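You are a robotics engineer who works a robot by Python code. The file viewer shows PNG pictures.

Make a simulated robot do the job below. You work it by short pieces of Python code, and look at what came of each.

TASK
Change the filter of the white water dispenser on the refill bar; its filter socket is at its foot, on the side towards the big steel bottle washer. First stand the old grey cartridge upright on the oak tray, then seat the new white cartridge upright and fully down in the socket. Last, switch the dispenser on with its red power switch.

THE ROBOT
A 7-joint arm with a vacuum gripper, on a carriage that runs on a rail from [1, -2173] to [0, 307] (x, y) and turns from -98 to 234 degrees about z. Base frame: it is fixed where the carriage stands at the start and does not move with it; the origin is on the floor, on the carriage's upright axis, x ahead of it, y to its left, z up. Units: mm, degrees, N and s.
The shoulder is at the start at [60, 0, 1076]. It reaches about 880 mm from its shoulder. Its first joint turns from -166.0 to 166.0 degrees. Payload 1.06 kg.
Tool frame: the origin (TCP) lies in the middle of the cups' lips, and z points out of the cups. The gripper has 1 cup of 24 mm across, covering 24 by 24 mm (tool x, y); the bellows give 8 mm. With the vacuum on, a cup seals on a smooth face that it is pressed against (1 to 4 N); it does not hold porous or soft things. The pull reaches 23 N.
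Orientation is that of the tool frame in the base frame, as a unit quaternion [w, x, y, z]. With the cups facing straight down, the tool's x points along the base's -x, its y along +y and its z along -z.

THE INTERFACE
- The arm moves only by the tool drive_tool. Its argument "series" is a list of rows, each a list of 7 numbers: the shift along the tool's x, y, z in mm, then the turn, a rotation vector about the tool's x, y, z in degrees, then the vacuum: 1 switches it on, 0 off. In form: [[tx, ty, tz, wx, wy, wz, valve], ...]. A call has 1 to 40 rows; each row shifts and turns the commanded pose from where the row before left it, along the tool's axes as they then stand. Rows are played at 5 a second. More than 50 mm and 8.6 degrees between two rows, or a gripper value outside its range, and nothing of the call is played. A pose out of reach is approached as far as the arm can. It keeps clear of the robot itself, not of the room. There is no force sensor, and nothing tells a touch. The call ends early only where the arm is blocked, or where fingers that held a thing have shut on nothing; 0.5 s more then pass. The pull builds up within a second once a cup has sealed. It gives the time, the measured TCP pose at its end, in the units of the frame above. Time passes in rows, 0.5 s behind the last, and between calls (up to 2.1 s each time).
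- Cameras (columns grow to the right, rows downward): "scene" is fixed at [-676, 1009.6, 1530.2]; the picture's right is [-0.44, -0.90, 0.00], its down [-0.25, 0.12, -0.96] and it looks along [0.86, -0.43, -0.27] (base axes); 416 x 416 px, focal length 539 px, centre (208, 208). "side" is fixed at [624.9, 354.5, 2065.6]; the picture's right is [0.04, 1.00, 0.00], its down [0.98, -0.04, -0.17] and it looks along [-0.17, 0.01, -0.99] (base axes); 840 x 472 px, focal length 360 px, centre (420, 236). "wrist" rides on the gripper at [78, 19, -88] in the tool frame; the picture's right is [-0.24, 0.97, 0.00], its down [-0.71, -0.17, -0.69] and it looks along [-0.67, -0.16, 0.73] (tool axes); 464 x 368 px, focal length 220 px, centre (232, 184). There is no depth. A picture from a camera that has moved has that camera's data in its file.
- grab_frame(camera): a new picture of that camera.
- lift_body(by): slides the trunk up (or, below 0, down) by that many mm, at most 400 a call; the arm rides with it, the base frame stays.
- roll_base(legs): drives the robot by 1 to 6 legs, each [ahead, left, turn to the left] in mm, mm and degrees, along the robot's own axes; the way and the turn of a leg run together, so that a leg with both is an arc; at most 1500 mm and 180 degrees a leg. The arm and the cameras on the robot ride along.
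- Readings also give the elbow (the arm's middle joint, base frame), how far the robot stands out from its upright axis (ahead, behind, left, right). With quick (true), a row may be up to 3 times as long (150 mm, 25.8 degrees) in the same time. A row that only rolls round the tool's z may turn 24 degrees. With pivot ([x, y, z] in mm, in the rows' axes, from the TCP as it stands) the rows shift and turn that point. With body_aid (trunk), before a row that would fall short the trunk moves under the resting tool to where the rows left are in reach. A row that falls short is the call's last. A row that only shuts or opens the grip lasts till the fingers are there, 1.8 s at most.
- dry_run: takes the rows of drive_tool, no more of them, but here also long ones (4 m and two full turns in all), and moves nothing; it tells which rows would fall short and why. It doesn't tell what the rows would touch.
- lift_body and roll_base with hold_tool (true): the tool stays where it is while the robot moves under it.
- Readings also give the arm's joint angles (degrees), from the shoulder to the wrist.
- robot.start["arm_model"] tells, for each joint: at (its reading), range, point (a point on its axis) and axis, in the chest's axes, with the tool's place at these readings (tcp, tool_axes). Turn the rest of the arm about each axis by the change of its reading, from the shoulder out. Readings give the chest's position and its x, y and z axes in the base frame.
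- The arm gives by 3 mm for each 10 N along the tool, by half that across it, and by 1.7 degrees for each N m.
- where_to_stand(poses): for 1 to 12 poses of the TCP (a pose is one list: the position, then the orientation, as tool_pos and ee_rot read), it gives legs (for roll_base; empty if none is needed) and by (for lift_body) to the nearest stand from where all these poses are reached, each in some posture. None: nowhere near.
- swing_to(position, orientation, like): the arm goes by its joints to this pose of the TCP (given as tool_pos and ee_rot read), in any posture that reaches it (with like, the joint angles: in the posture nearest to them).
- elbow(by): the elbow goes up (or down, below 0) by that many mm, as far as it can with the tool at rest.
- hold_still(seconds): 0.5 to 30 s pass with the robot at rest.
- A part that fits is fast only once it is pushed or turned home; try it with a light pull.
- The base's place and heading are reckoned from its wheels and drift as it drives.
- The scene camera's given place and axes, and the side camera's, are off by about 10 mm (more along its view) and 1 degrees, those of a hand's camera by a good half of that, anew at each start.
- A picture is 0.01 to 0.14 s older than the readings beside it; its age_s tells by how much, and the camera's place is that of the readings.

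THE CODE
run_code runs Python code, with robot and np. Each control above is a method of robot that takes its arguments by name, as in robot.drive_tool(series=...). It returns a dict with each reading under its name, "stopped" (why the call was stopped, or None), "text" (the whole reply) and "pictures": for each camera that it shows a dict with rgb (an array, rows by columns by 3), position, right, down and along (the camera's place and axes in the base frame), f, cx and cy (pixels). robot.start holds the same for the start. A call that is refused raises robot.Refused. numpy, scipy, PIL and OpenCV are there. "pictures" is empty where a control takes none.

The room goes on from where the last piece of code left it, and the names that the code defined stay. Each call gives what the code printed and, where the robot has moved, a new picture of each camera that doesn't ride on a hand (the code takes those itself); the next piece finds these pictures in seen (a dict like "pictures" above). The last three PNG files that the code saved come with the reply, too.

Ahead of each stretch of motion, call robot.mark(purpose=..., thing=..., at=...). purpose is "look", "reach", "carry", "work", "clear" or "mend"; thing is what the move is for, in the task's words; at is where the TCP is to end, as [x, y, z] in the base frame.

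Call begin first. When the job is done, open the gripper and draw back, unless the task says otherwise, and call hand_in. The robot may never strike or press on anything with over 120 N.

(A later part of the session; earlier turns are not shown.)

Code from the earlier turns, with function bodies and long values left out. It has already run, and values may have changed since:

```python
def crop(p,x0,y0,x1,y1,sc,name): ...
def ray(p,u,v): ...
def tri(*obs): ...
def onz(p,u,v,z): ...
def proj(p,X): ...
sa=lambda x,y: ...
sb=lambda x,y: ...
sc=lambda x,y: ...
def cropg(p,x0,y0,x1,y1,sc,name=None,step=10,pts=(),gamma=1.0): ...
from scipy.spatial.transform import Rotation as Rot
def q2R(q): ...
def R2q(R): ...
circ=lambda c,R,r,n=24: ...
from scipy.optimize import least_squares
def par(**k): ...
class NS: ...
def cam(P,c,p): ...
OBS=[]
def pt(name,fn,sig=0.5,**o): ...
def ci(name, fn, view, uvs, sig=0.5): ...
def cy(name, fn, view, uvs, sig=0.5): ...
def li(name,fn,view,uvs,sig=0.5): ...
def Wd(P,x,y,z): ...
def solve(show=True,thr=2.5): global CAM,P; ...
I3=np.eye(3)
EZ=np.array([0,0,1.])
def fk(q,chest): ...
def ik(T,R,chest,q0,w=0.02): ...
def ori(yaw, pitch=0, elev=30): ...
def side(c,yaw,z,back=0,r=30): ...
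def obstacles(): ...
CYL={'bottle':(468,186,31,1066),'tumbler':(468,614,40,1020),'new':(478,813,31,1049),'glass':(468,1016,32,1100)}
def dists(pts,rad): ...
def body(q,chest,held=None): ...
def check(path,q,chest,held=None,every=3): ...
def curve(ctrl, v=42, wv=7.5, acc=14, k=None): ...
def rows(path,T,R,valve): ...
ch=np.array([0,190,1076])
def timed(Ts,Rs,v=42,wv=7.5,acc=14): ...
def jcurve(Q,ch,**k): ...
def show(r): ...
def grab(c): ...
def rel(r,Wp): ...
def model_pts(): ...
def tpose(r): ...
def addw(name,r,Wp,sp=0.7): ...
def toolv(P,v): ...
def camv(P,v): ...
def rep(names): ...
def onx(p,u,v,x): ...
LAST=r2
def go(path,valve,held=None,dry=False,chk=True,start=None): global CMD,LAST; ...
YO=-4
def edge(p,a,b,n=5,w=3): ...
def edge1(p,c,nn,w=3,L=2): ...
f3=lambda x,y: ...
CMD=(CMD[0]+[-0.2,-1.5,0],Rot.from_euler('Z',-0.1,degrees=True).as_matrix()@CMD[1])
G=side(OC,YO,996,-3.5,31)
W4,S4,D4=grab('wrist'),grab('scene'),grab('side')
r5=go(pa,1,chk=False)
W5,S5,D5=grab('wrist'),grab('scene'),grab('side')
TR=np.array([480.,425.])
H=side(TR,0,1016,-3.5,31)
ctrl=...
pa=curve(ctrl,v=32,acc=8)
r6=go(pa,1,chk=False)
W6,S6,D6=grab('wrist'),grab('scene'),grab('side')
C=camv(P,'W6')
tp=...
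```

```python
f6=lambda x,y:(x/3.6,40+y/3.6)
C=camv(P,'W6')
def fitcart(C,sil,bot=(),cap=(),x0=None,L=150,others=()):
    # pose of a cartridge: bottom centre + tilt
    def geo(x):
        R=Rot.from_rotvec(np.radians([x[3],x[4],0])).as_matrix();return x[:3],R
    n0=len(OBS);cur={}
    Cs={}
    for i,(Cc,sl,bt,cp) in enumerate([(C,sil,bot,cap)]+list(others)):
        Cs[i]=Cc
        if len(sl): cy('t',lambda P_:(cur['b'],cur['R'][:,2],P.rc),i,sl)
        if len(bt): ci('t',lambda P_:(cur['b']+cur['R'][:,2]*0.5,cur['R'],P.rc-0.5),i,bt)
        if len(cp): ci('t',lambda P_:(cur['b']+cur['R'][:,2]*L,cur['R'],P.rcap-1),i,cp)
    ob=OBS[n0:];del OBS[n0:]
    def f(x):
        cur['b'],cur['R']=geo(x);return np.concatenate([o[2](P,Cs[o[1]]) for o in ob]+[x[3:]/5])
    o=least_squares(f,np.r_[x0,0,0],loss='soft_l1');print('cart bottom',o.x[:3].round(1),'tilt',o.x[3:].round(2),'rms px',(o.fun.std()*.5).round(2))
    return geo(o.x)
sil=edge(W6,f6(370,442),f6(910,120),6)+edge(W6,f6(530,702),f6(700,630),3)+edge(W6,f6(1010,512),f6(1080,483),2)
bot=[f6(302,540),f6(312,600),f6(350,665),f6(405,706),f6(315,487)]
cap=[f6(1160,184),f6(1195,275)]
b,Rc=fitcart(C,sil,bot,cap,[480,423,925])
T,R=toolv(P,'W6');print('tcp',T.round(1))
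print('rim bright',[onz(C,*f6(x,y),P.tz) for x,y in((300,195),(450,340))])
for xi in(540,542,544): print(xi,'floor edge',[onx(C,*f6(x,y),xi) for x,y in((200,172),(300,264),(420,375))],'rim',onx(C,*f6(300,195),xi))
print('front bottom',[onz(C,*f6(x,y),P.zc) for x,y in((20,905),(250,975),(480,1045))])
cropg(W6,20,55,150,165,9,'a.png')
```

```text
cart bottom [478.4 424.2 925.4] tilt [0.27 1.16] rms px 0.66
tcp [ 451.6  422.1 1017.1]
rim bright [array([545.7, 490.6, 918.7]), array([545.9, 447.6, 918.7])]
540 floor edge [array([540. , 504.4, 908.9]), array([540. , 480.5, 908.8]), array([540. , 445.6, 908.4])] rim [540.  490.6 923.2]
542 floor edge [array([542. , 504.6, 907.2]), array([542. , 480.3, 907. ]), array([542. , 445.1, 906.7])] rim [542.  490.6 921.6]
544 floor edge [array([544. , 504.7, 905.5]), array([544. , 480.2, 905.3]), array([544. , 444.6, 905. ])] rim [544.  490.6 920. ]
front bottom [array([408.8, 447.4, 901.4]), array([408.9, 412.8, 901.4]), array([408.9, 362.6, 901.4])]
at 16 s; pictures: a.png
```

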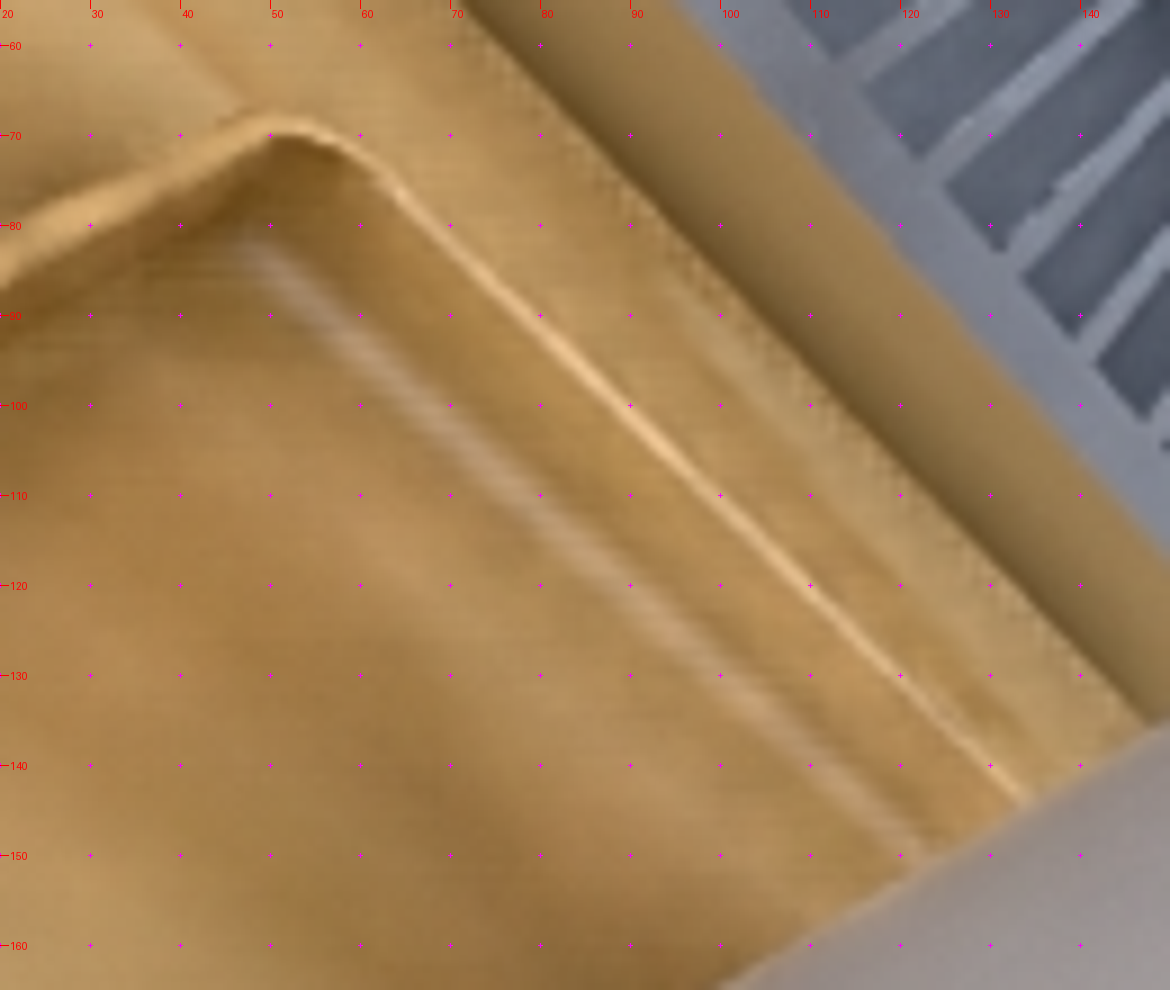

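```python
pa=[(H+[0,0,-dz],ori(0,-0.8*min(1,dz/15),30)) for dz in(3,9,14,17,19,20)]
r7=go(pa,1,chk=False)
W7,S7,D7=grab('wrist'),grab('scene'),grab('side');addw('W7',r7,W7);C=camv(P,'W7')
def autocart(Wp,C,b,Rc,zl=(8,120),zr=((8,55),(108,122)),w=4,botang=55,L=150):
    # edge points near the predicted outline
    a=Rc[:,2];v=C['position']-b;v-=a*(v@a);D=np.linalg.norm(v);v/=D;t=np.cross(a,v);cs=P.rc/D;sn=np.sqrt(1-cs*cs)
    sil=[]
    for sg,zs in((-1,[zl]),(1,zr)):
        for z0,z1 in zs:
            X=b+P.rc*(v*cs+sg*t*sn);sil+=edge(Wp,proj(C,X+a*z0),proj(C,X+a*z1),max(2,int((z1-z0)/15)),w)
    def arc(c,r,angs):
        out=[]
        for an in np.radians(angs):
            p0=proj(C,c+r*(v*np.cos(an)+t*np.sin(an)));p1=proj(C,c+r*(v*np.cos(an+.01)+t*np.sin(an+.01)));d=(p1-p0)/np.linalg.norm(p1-p0)
            out.append(edge1(Wp,p0,np.array([-d[1],d[0]]),w,1))
        return out
    return sil,(arc(b,P.rc,np.linspace(-botang,botang,7)) if botang else []),arc(b+a*L,P.rcap-1,np.array([-30,0,30])+(180 if C['position'][2]>b[2]+L else 0))
for nm,Wp,b0 in(('W6',W6,b),('W7',W7,b+[1,0,-20])):
    Cc=camv(P,nm);e=autocart(Wp,Cc,b0,Rc if nm=='W6' else I3);bb,RR=fitcart(Cc,*e,b0);T,R=toolv(P,nm);print((R.T@(bb-T)).round(2),(R.T@RR[:,2]).round(4))
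cropg(W7,0,40,350,368,3.6,'a.png',step=20,pts=e[0]+e[1]+e[2])
```

```text
6 every row is in reach
{'stopped': None, 'time': 17.3, 'tool_pos': [454.3, 423.3, 997.3], 'ee_rot': [0.425, 0.563, 0.421, 0.571], 'joint angles': [-35.4, 34.5, 14.8, 137.7, 46.9, -90.9, 94.4], 'elbow': [231.4, 324.4, 1328.2], 'robot x, y, heading': [1.3, 189.6, 0.1], 'chest position': [-0.7, 190.8, 1076.4]}
err [ 0.8 -1.5  1.2] [0.08 0.11 0.1 ]
cart bottom [478.6 424.1 925.2] tilt [0.08 0.74] rms px 1.12
[-24.28 -88.61  27.18] [0.2824 0.9592 0.0103]
cart bottom [480.5 425.3 905.9] tilt [0.21 0.58] rms px 1.53
[-24.29 -88.32  26.06] [0.2801 0.9597 0.0223]
at 17 s; pictures: scene, side, a.png
```

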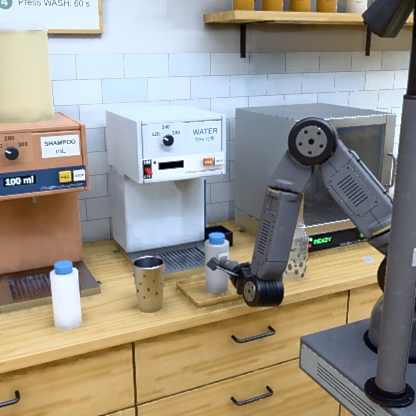

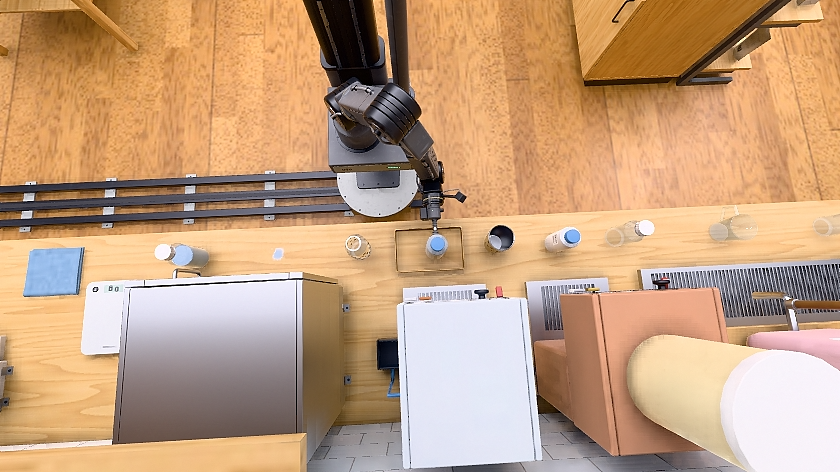

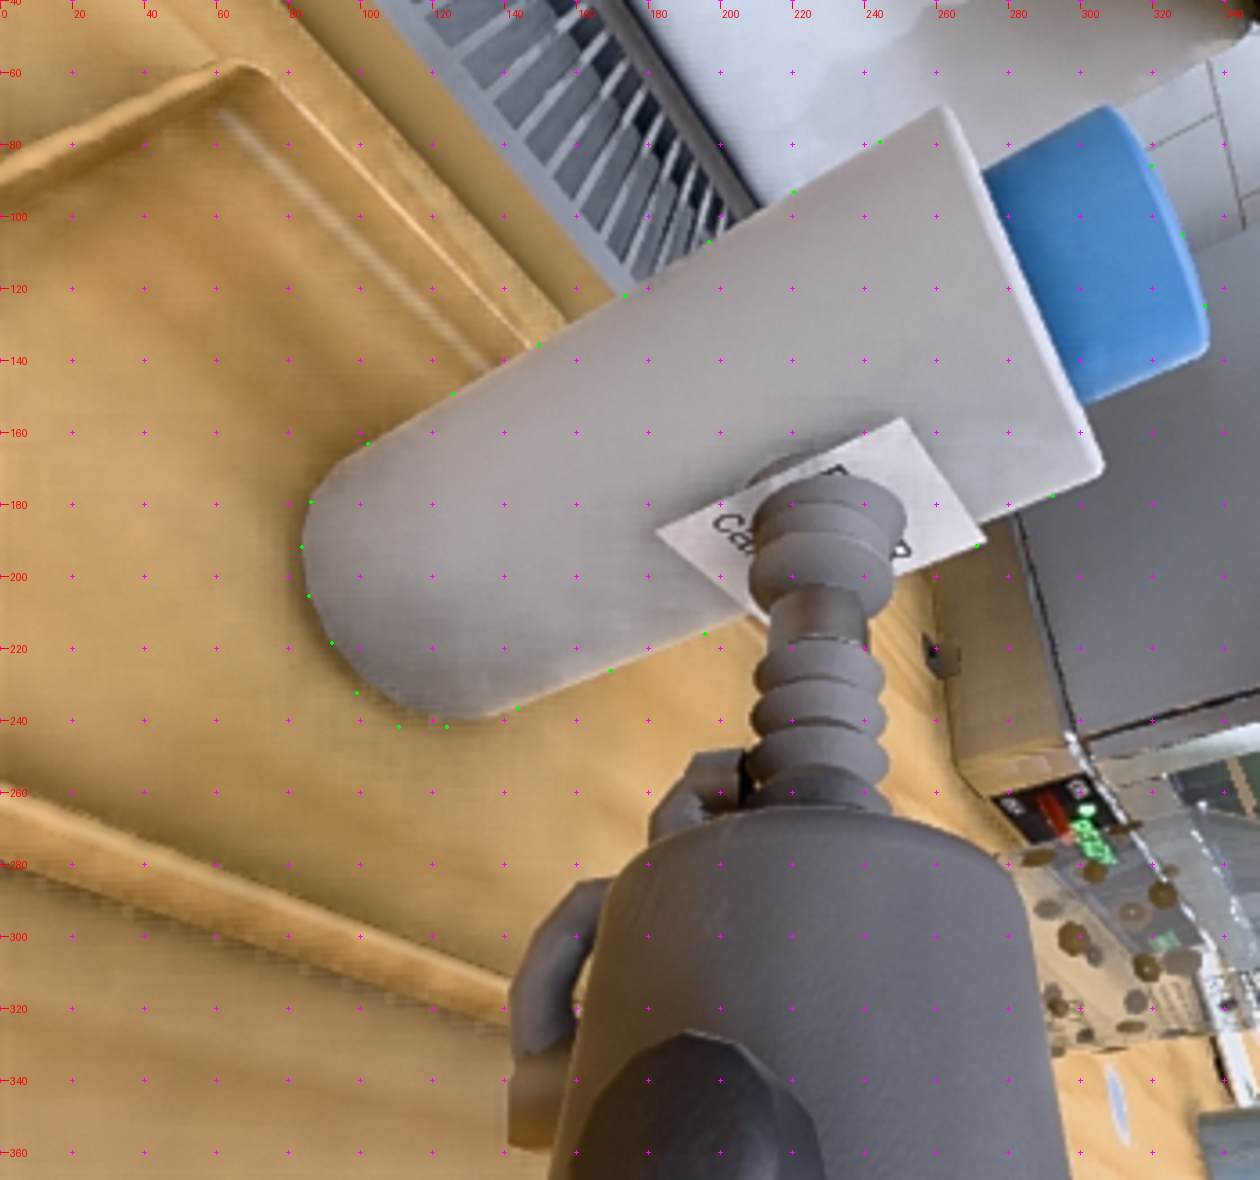

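```python
def capsig(Wp):
    return np.array([edge1(Wp,c,np.array(n)/np.linalg.norm(n),4,3) for c,n in(((326,102),(1,-.4)),((290,77),(.5,1)),((318,146),(.4,1)))]).round(2).tolist()
for n,Wp in(('W4',W4),('W5',W5),('W6',W6),('W7',W7)): print(n,capsig(Wp))
CYL['old']=(481,425,31,1056)
YN=35;NC=np.array([P.nx,P.ny])
Hd=CMD[0]+[0,0,-1.5]
preN=side(NC,YN,990,28,31)
ctrl=[[*Hd,0,-0.8,30],[*(Hd+[-28,0,2]),0,-0.5,30],[412,480,1020,0,0,30],[375,630,1030,15,0,30],[*side(NC,YN,992,85,31),YN,0,30],[*preN,YN,0,30]]
pb=curve(ctrl,v=38,acc=9)
q=LAST['joint angles']
for T,R in pb: 
    q,e=ik(T,R,ch,q);d=dists(*body(q,ch));print(T.round(0),q.round(0),fk(q,ch)[2][5].round(0),{n:round(float(v)) for n,v in d.items() if v<35})
go(pb,0,dry=True,chk=False)
print('chest plate top corner',tri((CAM['S0'],300.5,337),(CAM['D0'],414,161.5)))
```

```text
W4 [[327.92, 101.23], [290.62, 78.24], [317.98, 145.94]]
W5 [[324.28, 102.69], [290.41, 77.82], [317.85, 145.62]]
W6 [[324.04, 102.78], [290.37, 77.73], [317.91, 145.77]]
W7 [[323.98, 102.81], [290.41, 77.82], [317.93, 145.82]]
[447. 425. 995.] [-36.  35.  15. 138.  48. -92.  95.] [249. 425. 992.] {'old': 3}
[434. 429. 997.] [-37.  34.  17. 139.  50. -93.  94.] [236. 429. 995.] {'old': 16}
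[ 421.  444. 1005.] [-39.  33.  19. 138.  54. -93.  92.] [ 223.  444. 1004.] {'old': 32}
[ 414.  473. 1015.] [-41.  33.  21. 135.  57. -92.  89.] [ 216.  471. 1014.] {}
[ 405.  508. 1021.] [-43.  33.  23. 132.  57. -91.  86.] [ 207.  497. 1021.] {}
[ 396.  544. 1024.] [-45.  34.  24. 128.  57. -90.  83.] [ 199.  522. 1024.] {}
[ 388.  581. 1026.] [-48.  36.  24. 124.  55. -89.  80.] [ 193.  546. 1026.] {}
[ 382.  617. 1025.] [-49.  38.  25. 120.  52. -87.  78.] [ 190.  568. 1025.] {}
[ 379.  654. 1020.] [-51.  41.  24. 116.  48. -84.  77.] [ 192.  588. 1020.] {}
[ 379.  690. 1011.] [-52.  44.  23. 111.  42. -81.  76.] [ 200.  606. 1011.] {}
[ 386.  725. 1001.] [-52.  47.  22. 106.  37. -76.  76.] [ 216.  625. 1001.] {}
[400. 752. 994.] [-52.  50.  21. 100.  33. -72.  76.] [235. 643. 994.] {}
[415. 769. 991.] [-52.  53.  21.  95.  31. -69.  75.] [252. 656. 991.] {}
[426. 778. 990.] [-52.  54.  20.  92.  30. -67.  75.] [263. 665. 990.] {'new': 33}
[430. 781. 990.] [-52.  55.  20.  91.  30. -66.  75.] [268. 668. 990.] {'new': 28}
15 every row is in reach
chest plate top corner (array([178.7, 372. , 907.6]), [0.4, 0.4])
at 17 s; pictures: scene, side
```

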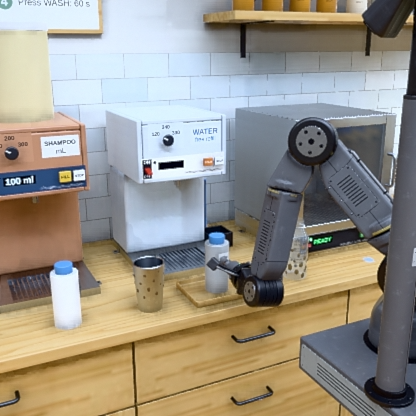

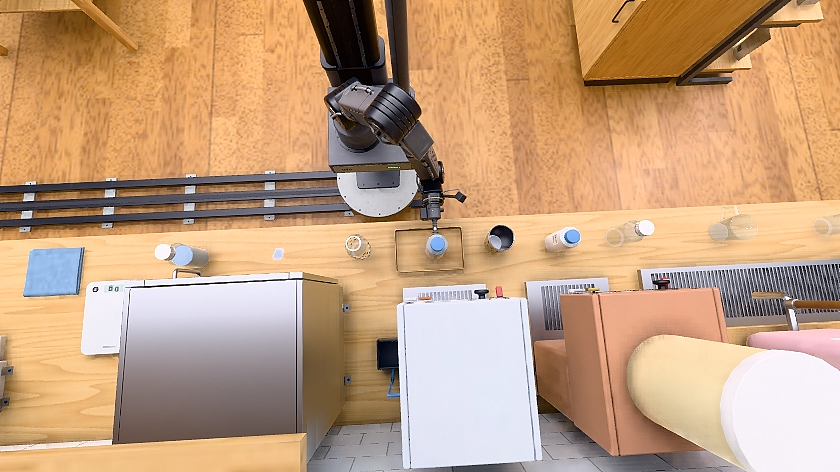

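```python
Hd=CMD[0]+[0,0,-2];Ro=CMD[1]
r8=go([(Hd+[0,0,0.8],Ro),(Hd,Ro)],1,chk=False)
W8=grab('wrist');print(capsig(W8))
robot.mark(purpose='clear',thing='old grey cartridge',at=[425,435,1000])
r9=go([(Hd,Ro)]*2,0,chk=False)
W9,S9,D9=grab('wrist'),grab('scene'),grab('side');print(capsig(W9))
cropg(W9,0,40,350,368,3,'a.png',step=20)
```

```text
2 every row is in reach
{'stopped': None, 'time': 18.0, 'tool_pos': [453.4, 424.5, 994.9], 'ee_rot': [0.425, 0.563, 0.421, 0.571], 'joint angles': [-35.4, 34.9, 14.8, 137.5, 46.8, -91.1, 94.6], 'elbow': [231.2, 325.6, 1328.9], 'robot x, y, heading': [1.3, 189.6, 0.1], 'chest position': [-0.7, 190.8, 1076.4]}
err [ 0.6 -0.6  1.1] [0.14 0.09 0.11]
[[323.95, 102.82], [290.41, 77.82], [317.92, 145.81]]
2 every row is in reach
{'stopped': None, 'time': 18.9, 'tool_pos': [453.3, 424.6, 994.9], 'ee_rot': [0.425, 0.563, 0.421, 0.571], 'joint angles': [-35.4, 34.9, 14.8, 137.5, 46.8, -91.1, 94.6], 'elbow': [233.7, 328.6, 1329.6], 'robot x, y, heading': [1.3, 189.6, 0.1], 'chest position': [-0.9, 190.7, 1076.4]}
err [ 0.4 -0.6  1.2] [0.14 0.09 0.11]
[[323.12, 103.15], [290.39, 77.79], [318.01, 146.03]]
at 19 s; pictures: scene, side, a.png
```

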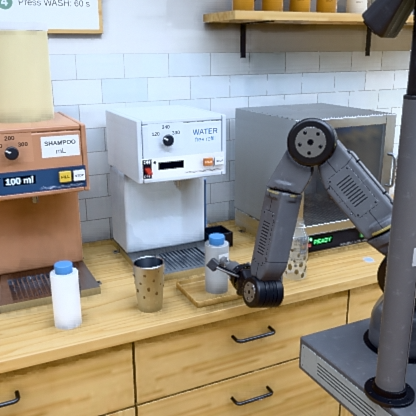

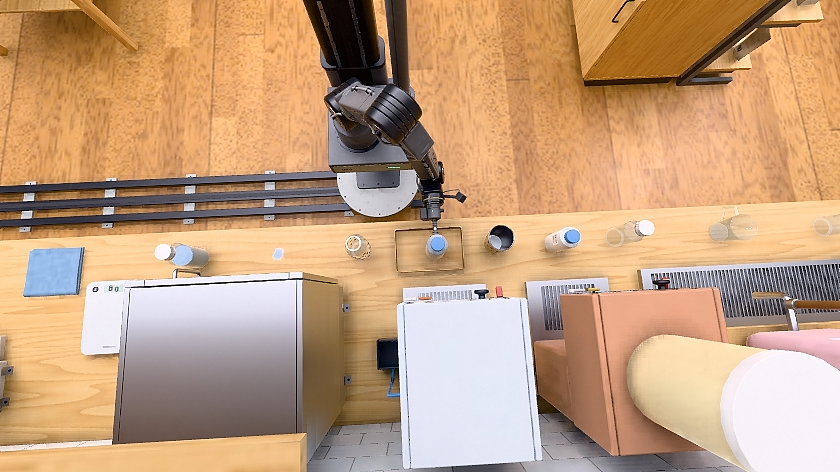

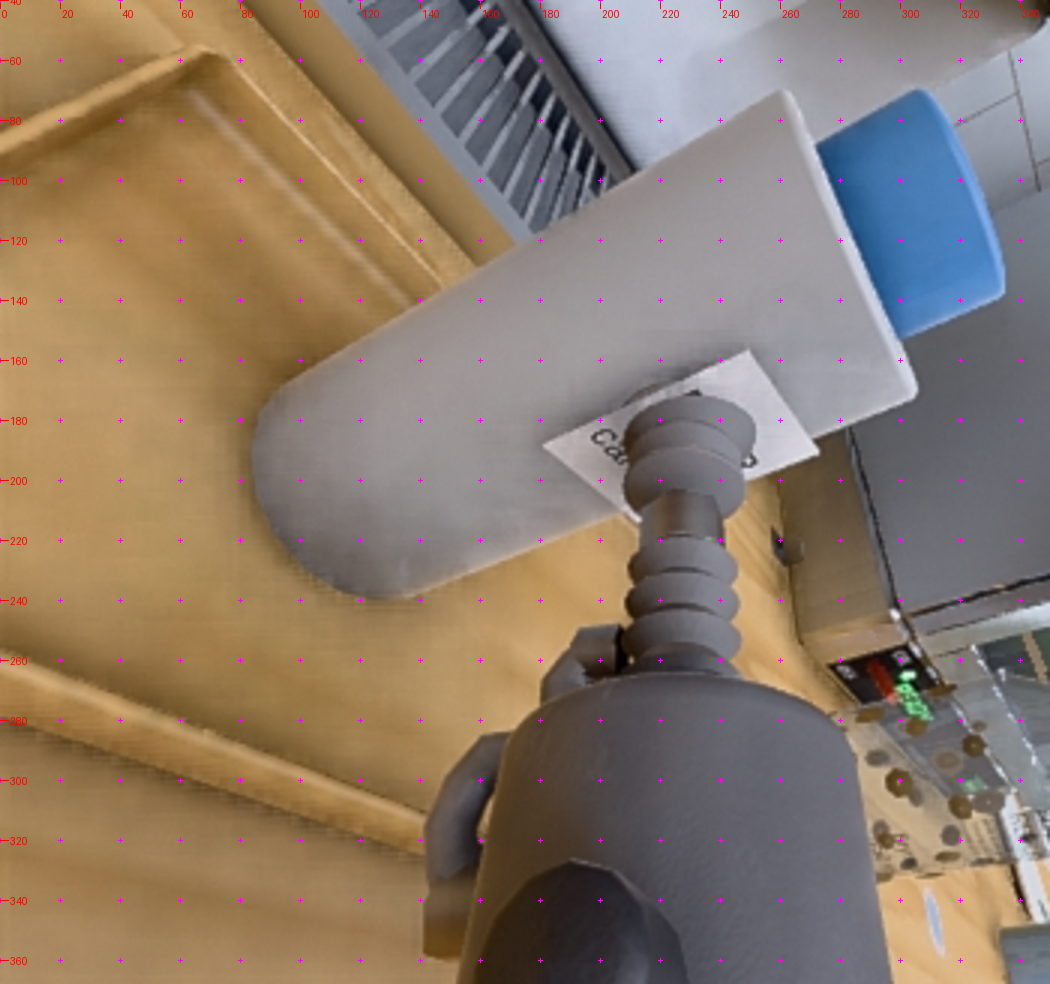

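```python
ctrl=[[*Hd,0,-0.8,30],[*(Hd+[-28,0,1]),0,-0.5,30],[412,480,1015,0,0,30],[375,630,1020,15,0,30],[*side(NC,YN,992,85,31),YN,0,30],[*preN,YN,0,30]]
pb=curve(ctrl,v=38,acc=8)
robot.mark(purpose='reach',thing='new white cartridge',at=[float(x) for x in side(NC,YN,990,-3,31)])
r10=go(pb,0)
W10,S10,D10=grab('wrist'),grab('scene'),grab('side');addw('W10',r10,W10);C=camv(P,'W10')
mp=circ((P.nx,P.ny,P.nz),I3,P.rcap)+circ((P.nx,P.ny,P.nz-P.hcap),I3,P.rc)+circ((P.nx,P.ny,P.zc),I3,P.rc)
cropg(W10,80,20,350,240,4.5,'a.png',step=20,pts=[proj(C,X) for X in mp])
```

```text
0 [448. 425. 994.] [-36.  35.  15. 138.  48. -92.  95.] 0.0
15 [430. 781. 990.] [-52.  55.  20.  91.  30. -66.  75.] 0.0
{'counter': (52, 15), 'tray': (46, 0), 'tumbler': (45, 7), 'new': (28, 15), 'old': (2, 0)}
16 every row is in reach
{'stopped': None, 'time': 22.6, 'tool_pos': [430.1, 780.2, 990.1], 'ee_rot': [0.234, 0.413, 0.573, 0.668], 'joint angles': [-51.6, 54.4, 20.0, 91.5, 30.4, -66.3, 74.9], 'elbow': [230.3, 422.6, 1243.5], 'robot x, y, heading': [1.3, 189.6, 0.1], 'chest position': [-0.8, 190.7, 1076.0]}
err [ 0.1 -1.3  0.5] [ 0.14 -0.04 -0.16]
at 23 s; pictures: scene, side, a.png
```

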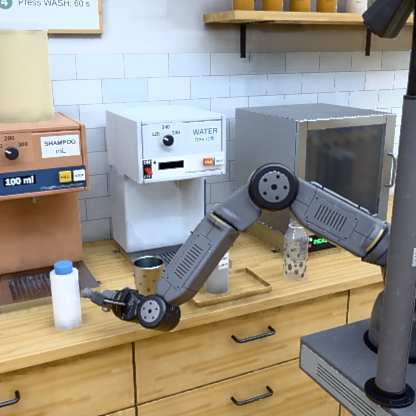

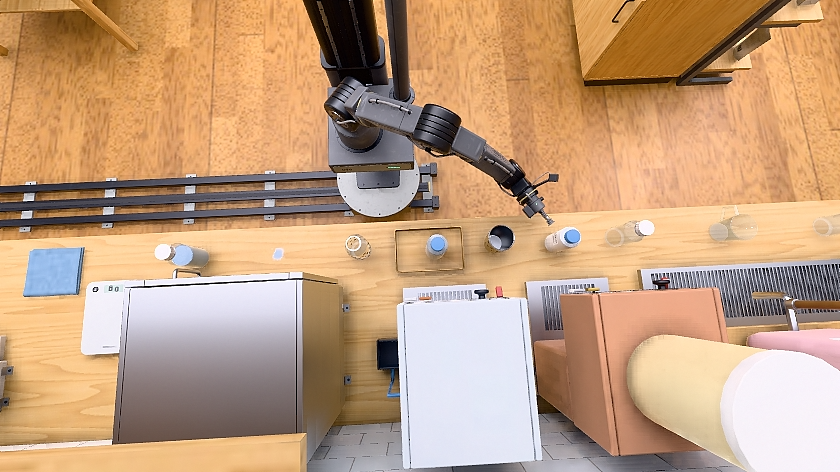

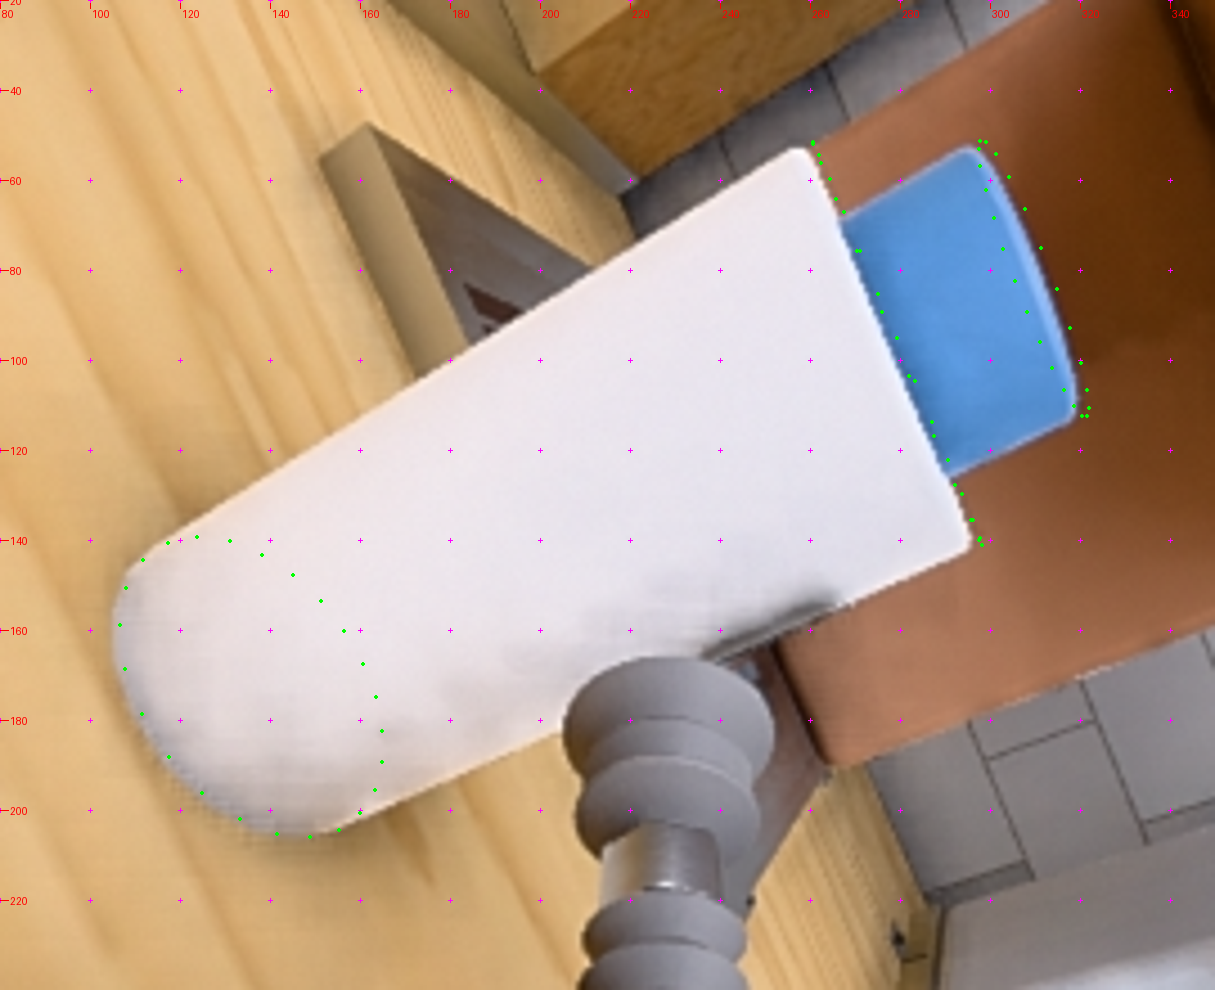

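```python
e=autocart(W10,C,np.array([P.nx,P.ny,P.zc-1]),I3,zr=((8,45),(115,124)),w=2.5)
bN,RN=fitcart(C,*e,[P.nx,P.ny,P.zc])
cy('nbody',lambda P:((P.nx,P.ny,1000),EZ,P.rc),'W10',e[0])
ci('nbot',lambda P:((P.nx,P.ny,P.zc+.5),I3,P.rc-.5),'W10',e[1],0.8)
ci('ncap',lambda P:((P.nx,P.ny,P.nz),I3,P.rcap-1),'W10',e[2],0.8)
solve(False);rep('ox oy oz rc rcap hcap sx0 sx1 sy0 sy1 sz sw zc nx ny nz wristt0 wristt1 wristt2 _W10t0 _W10t1 _W10t2')
T,R=toolv(P,'W10');print(T.round(1),'axis in level tool frame',(Rot.from_euler('Z',-YN,degrees=True).apply(np.array([P.nx,P.ny,P.zc])-T)).round(1), 'cmd',CMD[0])
```

```text
cart bottom [478.1 815.7 899.7] tilt [ 0.15 -0.58] rms px 0.12
ox=791.2  oy=274.6  oz=1055.2  rc=30.9  rcap=20.1  hcap=19.7  sx0=749.9  sx1=833.4  sy0=233.2  sy1=315.8  sz=949.1  sw=4.2  zc=900.5  nx=477.7  ny=815.5  nz=1049.8  wristt0=1.3  wristt1=-1.9  wristt2=1.7  _W10t0=0.2  _W10t1=-0.0  _W10t2=0.3
[430.4 780.1 990.8] axis in level tool frame [ 59.1   1.9 -90.3] cmd [430.11748159 781.44536254 990.        ]
at 23 s; pictures: none, as the robot has not moved
```

```python
NC=np.array([P.nx-0.2,P.ny+1.1])
GN=side(NC,YN,990,-3.5,31)
pa=[(side(NC,YN,990,b_,31),ori(YN)) for b_ in(23,15,8,3,0,-2,-3.5,-3.5,-3.5)]
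r11=go(pa,[0,0,1,1,1,1,1,1,1],chk=False)
W11=grab('wrist');addw('W11',r11,W11);C=camv(P,'W11')
e=autocart(W11,C,np.array([P.nx,P.ny,P.zc]),I3,zr=((8,45),(115,124)),w=4)
bN,RN=fitcart(C,*e,[P.nx,P.ny,P.zc]);T,R=toolv(P,'W11');print((R.T@(bN-T)).round(2),(R.T@RN[:,2]).round(4))
cropg(W11,50,40,370,280,3.6,'a.png',step=20,pts=e[0]+e[1]+e[2])
if np.linalg.norm(bN[:2]-NC)<3 and RN[2,2]>np.cos(np.radians(1.5)):
    robot.mark(purpose='carry',thing='new white cartridge',at=[764,277,995])
    r12=go([(GN+[0,0,dz],ori(YN)) for dz in(1,4,9,13,15)],1,chk=False)
    W12=grab('wrist');addw('W12',r12,W12)
    cropg(W12,50,40,370,280,3.6,'b.png',step=20,pts=e[0]+e[1]+e[2])
```

```text
9 every row is in reach
{'stopped': None, 'time': 24.4, 'tool_pos': [454.6, 799.5, 991.4], 'ee_rot': [0.234, 0.413, 0.572, 0.669], 'joint angles': [-51.4, 57.8, 19.5, 83.9, 29.9, -62.1, 73.1], 'elbow': [236.9, 432.3, 1222.0], 'robot x, y, heading': [1.3, 189.7, 0.1], 'chest position': [-1.0, 190.6, 1076.0]}
err [-0.4 -1.3  0.8] [ 0.23 -0.07 -0.15]
cart bottom [478.2 816.4 900.1] tilt [-0.02  0.08] rms px 0.1
[-25.5  -87.23  28.78] [0.2844 0.9587 0.0047]
5 every row is in reach
{'stopped': None, 'time': 25.9, 'tool_pos': [455.0, 801.4, 1004.2], 'ee_rot': [0.234, 0.414, 0.573, 0.667], 'joint angles': [-51.2, 55.9, 19.9, 84.5, 30.8, -61.1, 72.0], 'elbow': [234.3, 425.8, 1234.9], 'robot x, y, heading': [1.3, 189.6, 0.1], 'chest position': [-0.7, 190.9, 1076.0]}
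err [-0.5  0.1 -0.1] [ 0.09  0.04 -0.15]
at 26 s; pictures: scene, side, a.png, b.png
```

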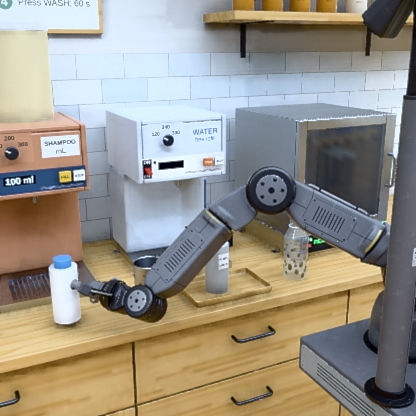

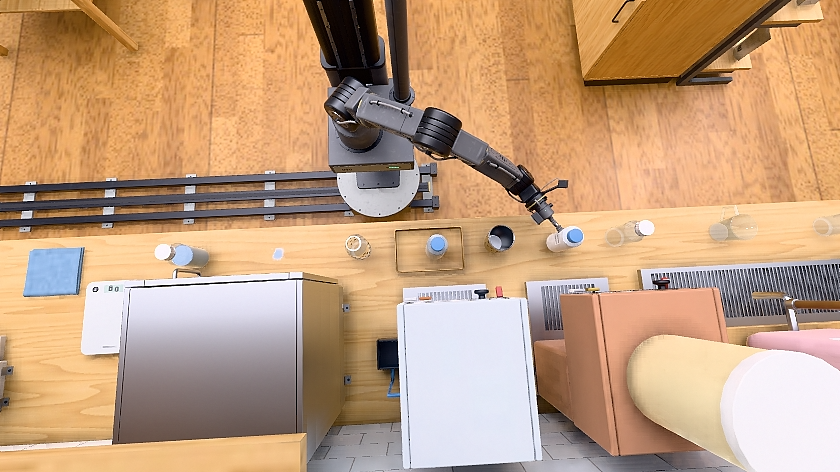

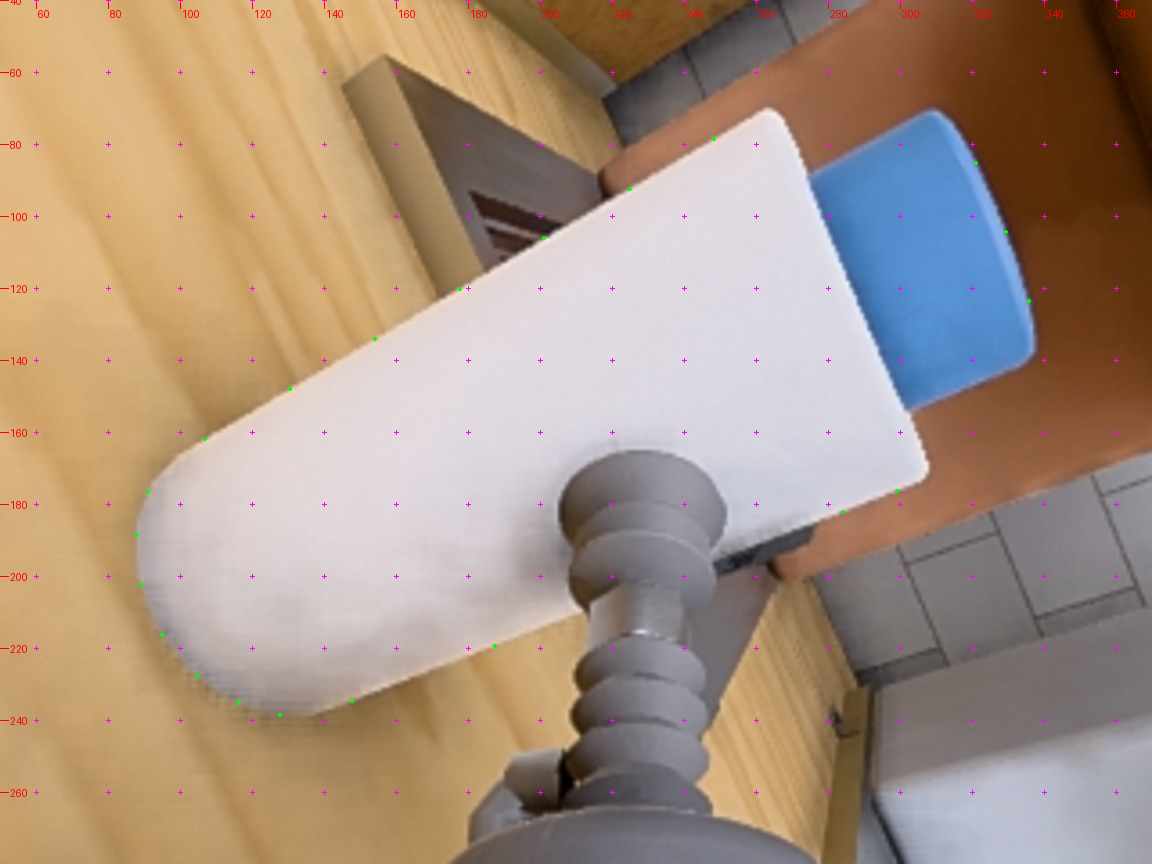

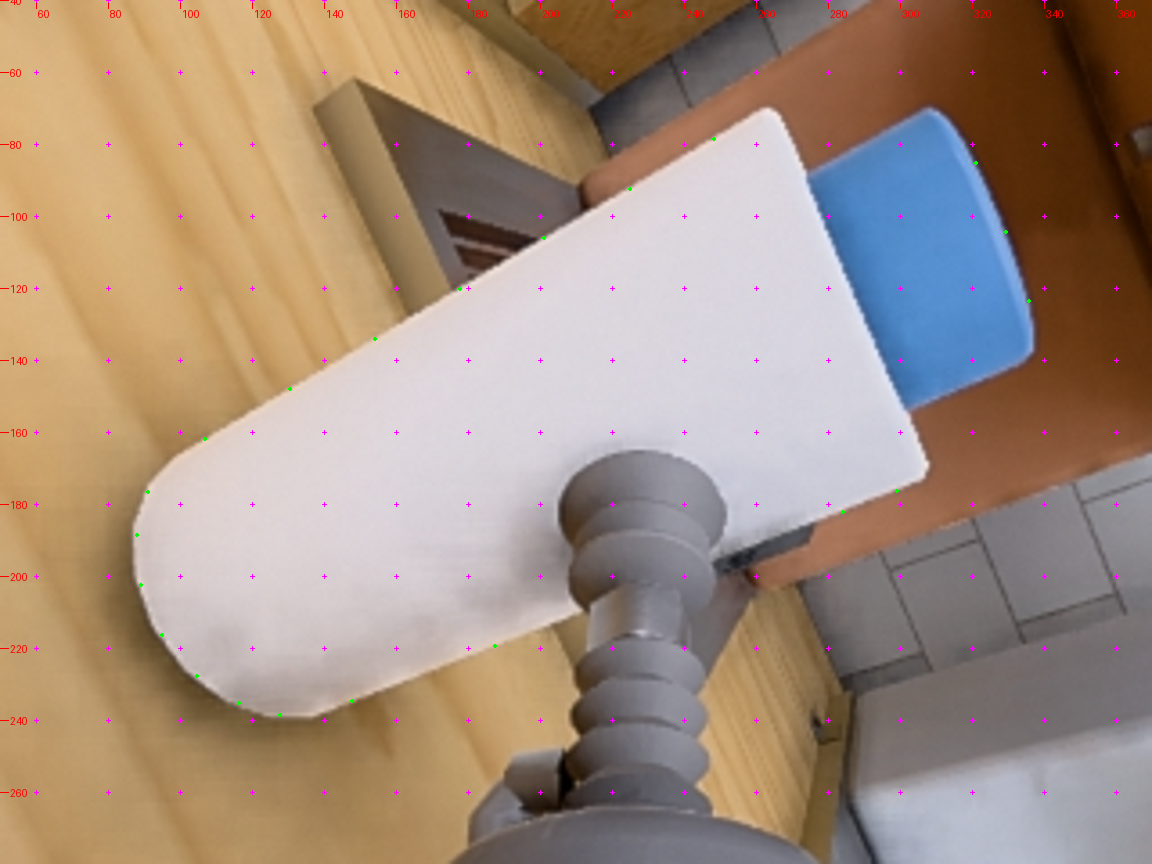

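```python
C=camv(P,'W12');e=autocart(W12,C,bN+[0,0,14],I3,zr=((8,45),(115,124)),w=3)
b12,R12=fitcart(C,*e,bN+[0,0,14]);T,R=toolv(P,'W12');bT=R.T@(b12-T);aT=R.T@R12[:,2];print(bT.round(2),aT.round(4))
SC=np.array([791.3,274.7])
Rs_=ori(YO,-0.8,30);print('axis in world',(Rs_@aT).round(4))
HS=np.array([SC[0],SC[1]+0.7,966])-Rs_@bT;print(HS)
ctrl=[[*CMD[0],YN,0,30],[455,795,1090,33,0,30],[460,720,1180,25,0,30],[475,520,1192,10,0,30],[495,345,1190,0,0,30],[530,288,1140,-4,-.8,30],[565,280,1072,-4,-.8,30],[680,272,1066,-4,-.8,30],[HS[0]-8,HS[1]-2,1066,-4,-.8,30],[*HS,YO,-.8,30]]
pa=curve(ctrl,v=34,acc=7)
q=LAST['joint angles'];CYL.pop('new')
for T,R in pa: 
    q,e=ik(T,R,ch,q);d=dists(*body(q,ch,91));print(T.round(0),q.round(0),{n:round(float(v)) for n,v in d.items() if v<40})
go(pa,1,dry=True,chk=False)
```

```text
cart bottom [477.4 817.6 913.9] tilt [-0.26  0.48] rms px 0.09
[-25.29 -87.46  28.21] [0.2828 0.9591 0.0097]
axis in world [-4.2e-03  8.0e-04  1.0e+00]
[ 761.86188889  277.02452819 1056.6347146 ]
[ 455.  800. 1010.] [-51.  55.  20.  84.  31. -61.  71.] {'counter': 19}
[ 455.  799. 1022.] [-51.  54.  20.  85.  32. -60.  71.] {'counter': 30}
[ 455.  797. 1040.] [-51.  52.  21.  86.  34. -59.  69.] {}
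[ 455.  792. 1065.] [-50.  49.  21.  87.  36. -59.  67.] {}
[ 456.  782. 1094.] [-50.  45.  21.  88.  39. -58.  65.] {}
[ 457.  766. 1124.] [-49.  40.  22.  91.  43. -57.  63.] {}
[ 458.  744. 1148.] [-48.  36.  22.  94.  46. -57.  61.] {}
[ 460.  716. 1166.] [-46.  31.  22.  98.  49. -58.  61.] {}
[ 463.  684. 1177.] [-45.  27.  22. 102.  51. -58.  61.] {}
[ 465.  652. 1183.] [-43.  23.  21. 107.  52. -59.  62.] {}
[ 468.  619. 1186.] [-42.  19.  20. 112.  53. -59.  64.] {}
[ 470.  586. 1188.] [-40.  16.  19. 116.  53. -60.  65.] {}
[ 473.  553. 1189.] [-39.  12.  18. 120.  53. -60.  67.] {}
[ 476.  520. 1190.] [-37.   9.  17. 124.  53. -59.  68.] {}
[ 479.  486. 1191.] [-35.   6.  16. 127.  52. -58.  70.] {}
[ 483.  453. 1191.] [-33.   3.  14. 131.  51. -57.  72.] {}
[ 486.  420. 1191.] [-31.   1.  12. 134.  49. -56.  74.] {}
[ 491.  388. 1188.] [-29.  -1.  10. 136.  46. -55.  76.] {}
[ 498.  355. 1183.] [-27.  -2.   7. 139.  43. -55.  79.] {}
[ 508.  326. 1172.] [-24.  -1.   5. 140.  38. -56.  83.] {}
[ 521.  304. 1152.] [-22.   3.   3. 140.  33. -59.  87.] {}
[ 537.  289. 1126.] [-20.   8.   1. 140.  29. -62.  91.] {'head': 40, 'bottle': 37}
[ 553.  283. 1098.] [-19.  15.   1. 138.  26. -66.  94.] {'head': 33, 'bottle': 15}
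[ 579.  280. 1078.] [-18.  21.  -0. 133.  24. -67.  96.] {'head': 37, 'bottle': 15}
[ 611.  277. 1070.] [-17.  25.  -1. 127.  22. -65.  97.] {'bottle': 29}
[ 644.  275. 1068.] [-16.  29.  -1. 121.  21. -62.  97.] {'bottle': 16}
[ 677.  273. 1067.] [-15.  33.  -2. 114.  20. -59.  97.] {'sock': 30, 'bottle': 12}
[ 708.  273. 1066.] [-14.  36.  -2. 108.  20. -56.  96.] {'head': 32, 'sock': 26, 'bottle': 21}
[ 732.  274. 1066.] [-14.  39.  -2. 102.  20. -53.  96.] {'col': 24, 'head': 31, 'sock': 26, 'bottle': 34}
[ 749.  275. 1063.] [-13.  41.  -2.  98.  20. -51.  95.] {'col': 18, 'head': 33, 'sock': 23}
[ 759.  276. 1059.] [-13.  43.  -2.  95.  20. -51.  95.] {'col': 13, 'head': 37, 'sock': 20}
[ 762.  277. 1057.] [-13.  44.  -2.  95.  20. -51.  95.] {'col': 12, 'head': 40, 'sock': 17}
32 every row is in reach
at 26 s; pictures: scene, side
```

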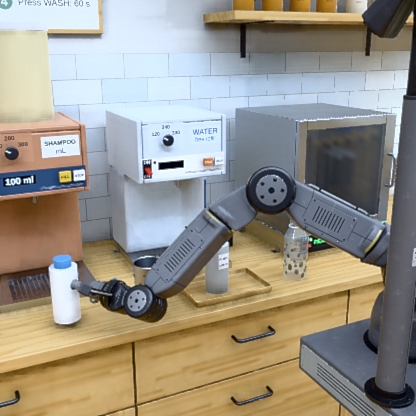

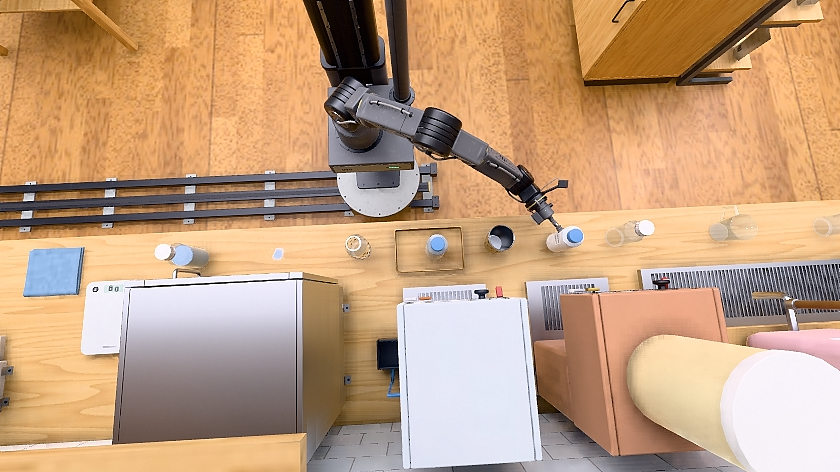

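```python
ctrl=[[*CMD[0],YN,0,30],[455,795,1090,33,0,30],[460,720,1180,25,0,30],[475,520,1192,10,0,30],[490,355,1190,0,0,30],[515,308,1140,-4,-.8,30],[550,303,1074,-6,-.8,30],[675,287,1068,-6,-.8,30],[HS[0]-12,HS[1]-1,1066,-4.5,-.6,30],[*HS,YO,-.6,30]]
pa=curve(ctrl,v=34,acc=7)
q=LAST['joint angles'];m={}
for T,R in pa[1:]: 
    q,e=ik(T,R,ch,q)
    for n,v in dists(*body(q,ch,91)).items(): m[n]=min(m.get(n,1e9),round(float(v)))
print(m)
if min(v for n,v in m.items() if n not in('col','sock'))>=25 and m['col']>=10:
    r13=go(pa,1,chk=False)
    W13,S13,D13=grab('wrist'),grab('scene'),grab('side');addw('W13',r13,W13);C=camv(P,'W13')
    T,R=toolv(P,'W13')
    sp=[Wd(P,x,y,z) for x in np.linspace(P.sx0,P.sx1,5) for y in(P.sy0,P.sy1) for z in(P.sz,)]+[Wd(P,x,y,z) for y in np.linspace(P.sy0,P.sy1,5) for x in(P.sx0,P.sx1) for z in(P.zc,P.sz)]
    cropg(W13,0,50,350,320,3.6,'a.png',step=20,pts=[proj(C,X) for X in sp+circ(T+R@bT,I3,P.rc)],gamma=0.7)
    cropg(D13,345,225,435,385,7,'b.png',gamma=0.7)
```

```text
{'counter': 30, 'tray': 75, 'drip': 47, 'col': 12, 'head': 30, 'knob': 83, 'washer': 92, 'shampoo': 100, 'sock': 17, 'bottle': 31, 'tumbler': 58, 'glass': 138, 'old': 30, 'spout': 52}
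32 every row is in reach
{'stopped': None, 'time': 32.8, 'tool_pos': [761.6, 276.9, 1056.4], 'ee_rot': [0.445, 0.579, 0.403, 0.552], 'joint angles': [-11.5, 43.7, -0.5, 94.6, 20.0, -50.4, 93.5], 'elbow': [311.6, 239.3, 1291.1], 'robot x, y, heading': [1.3, 189.6, 0.1], 'chest position': [-0.7, 190.7, 1076.4]}
err [-0.3 -0.2 -0. ] [-0.08  0.26 -0.05]
at 33 s; pictures: scene, side, a.png, b.png
```

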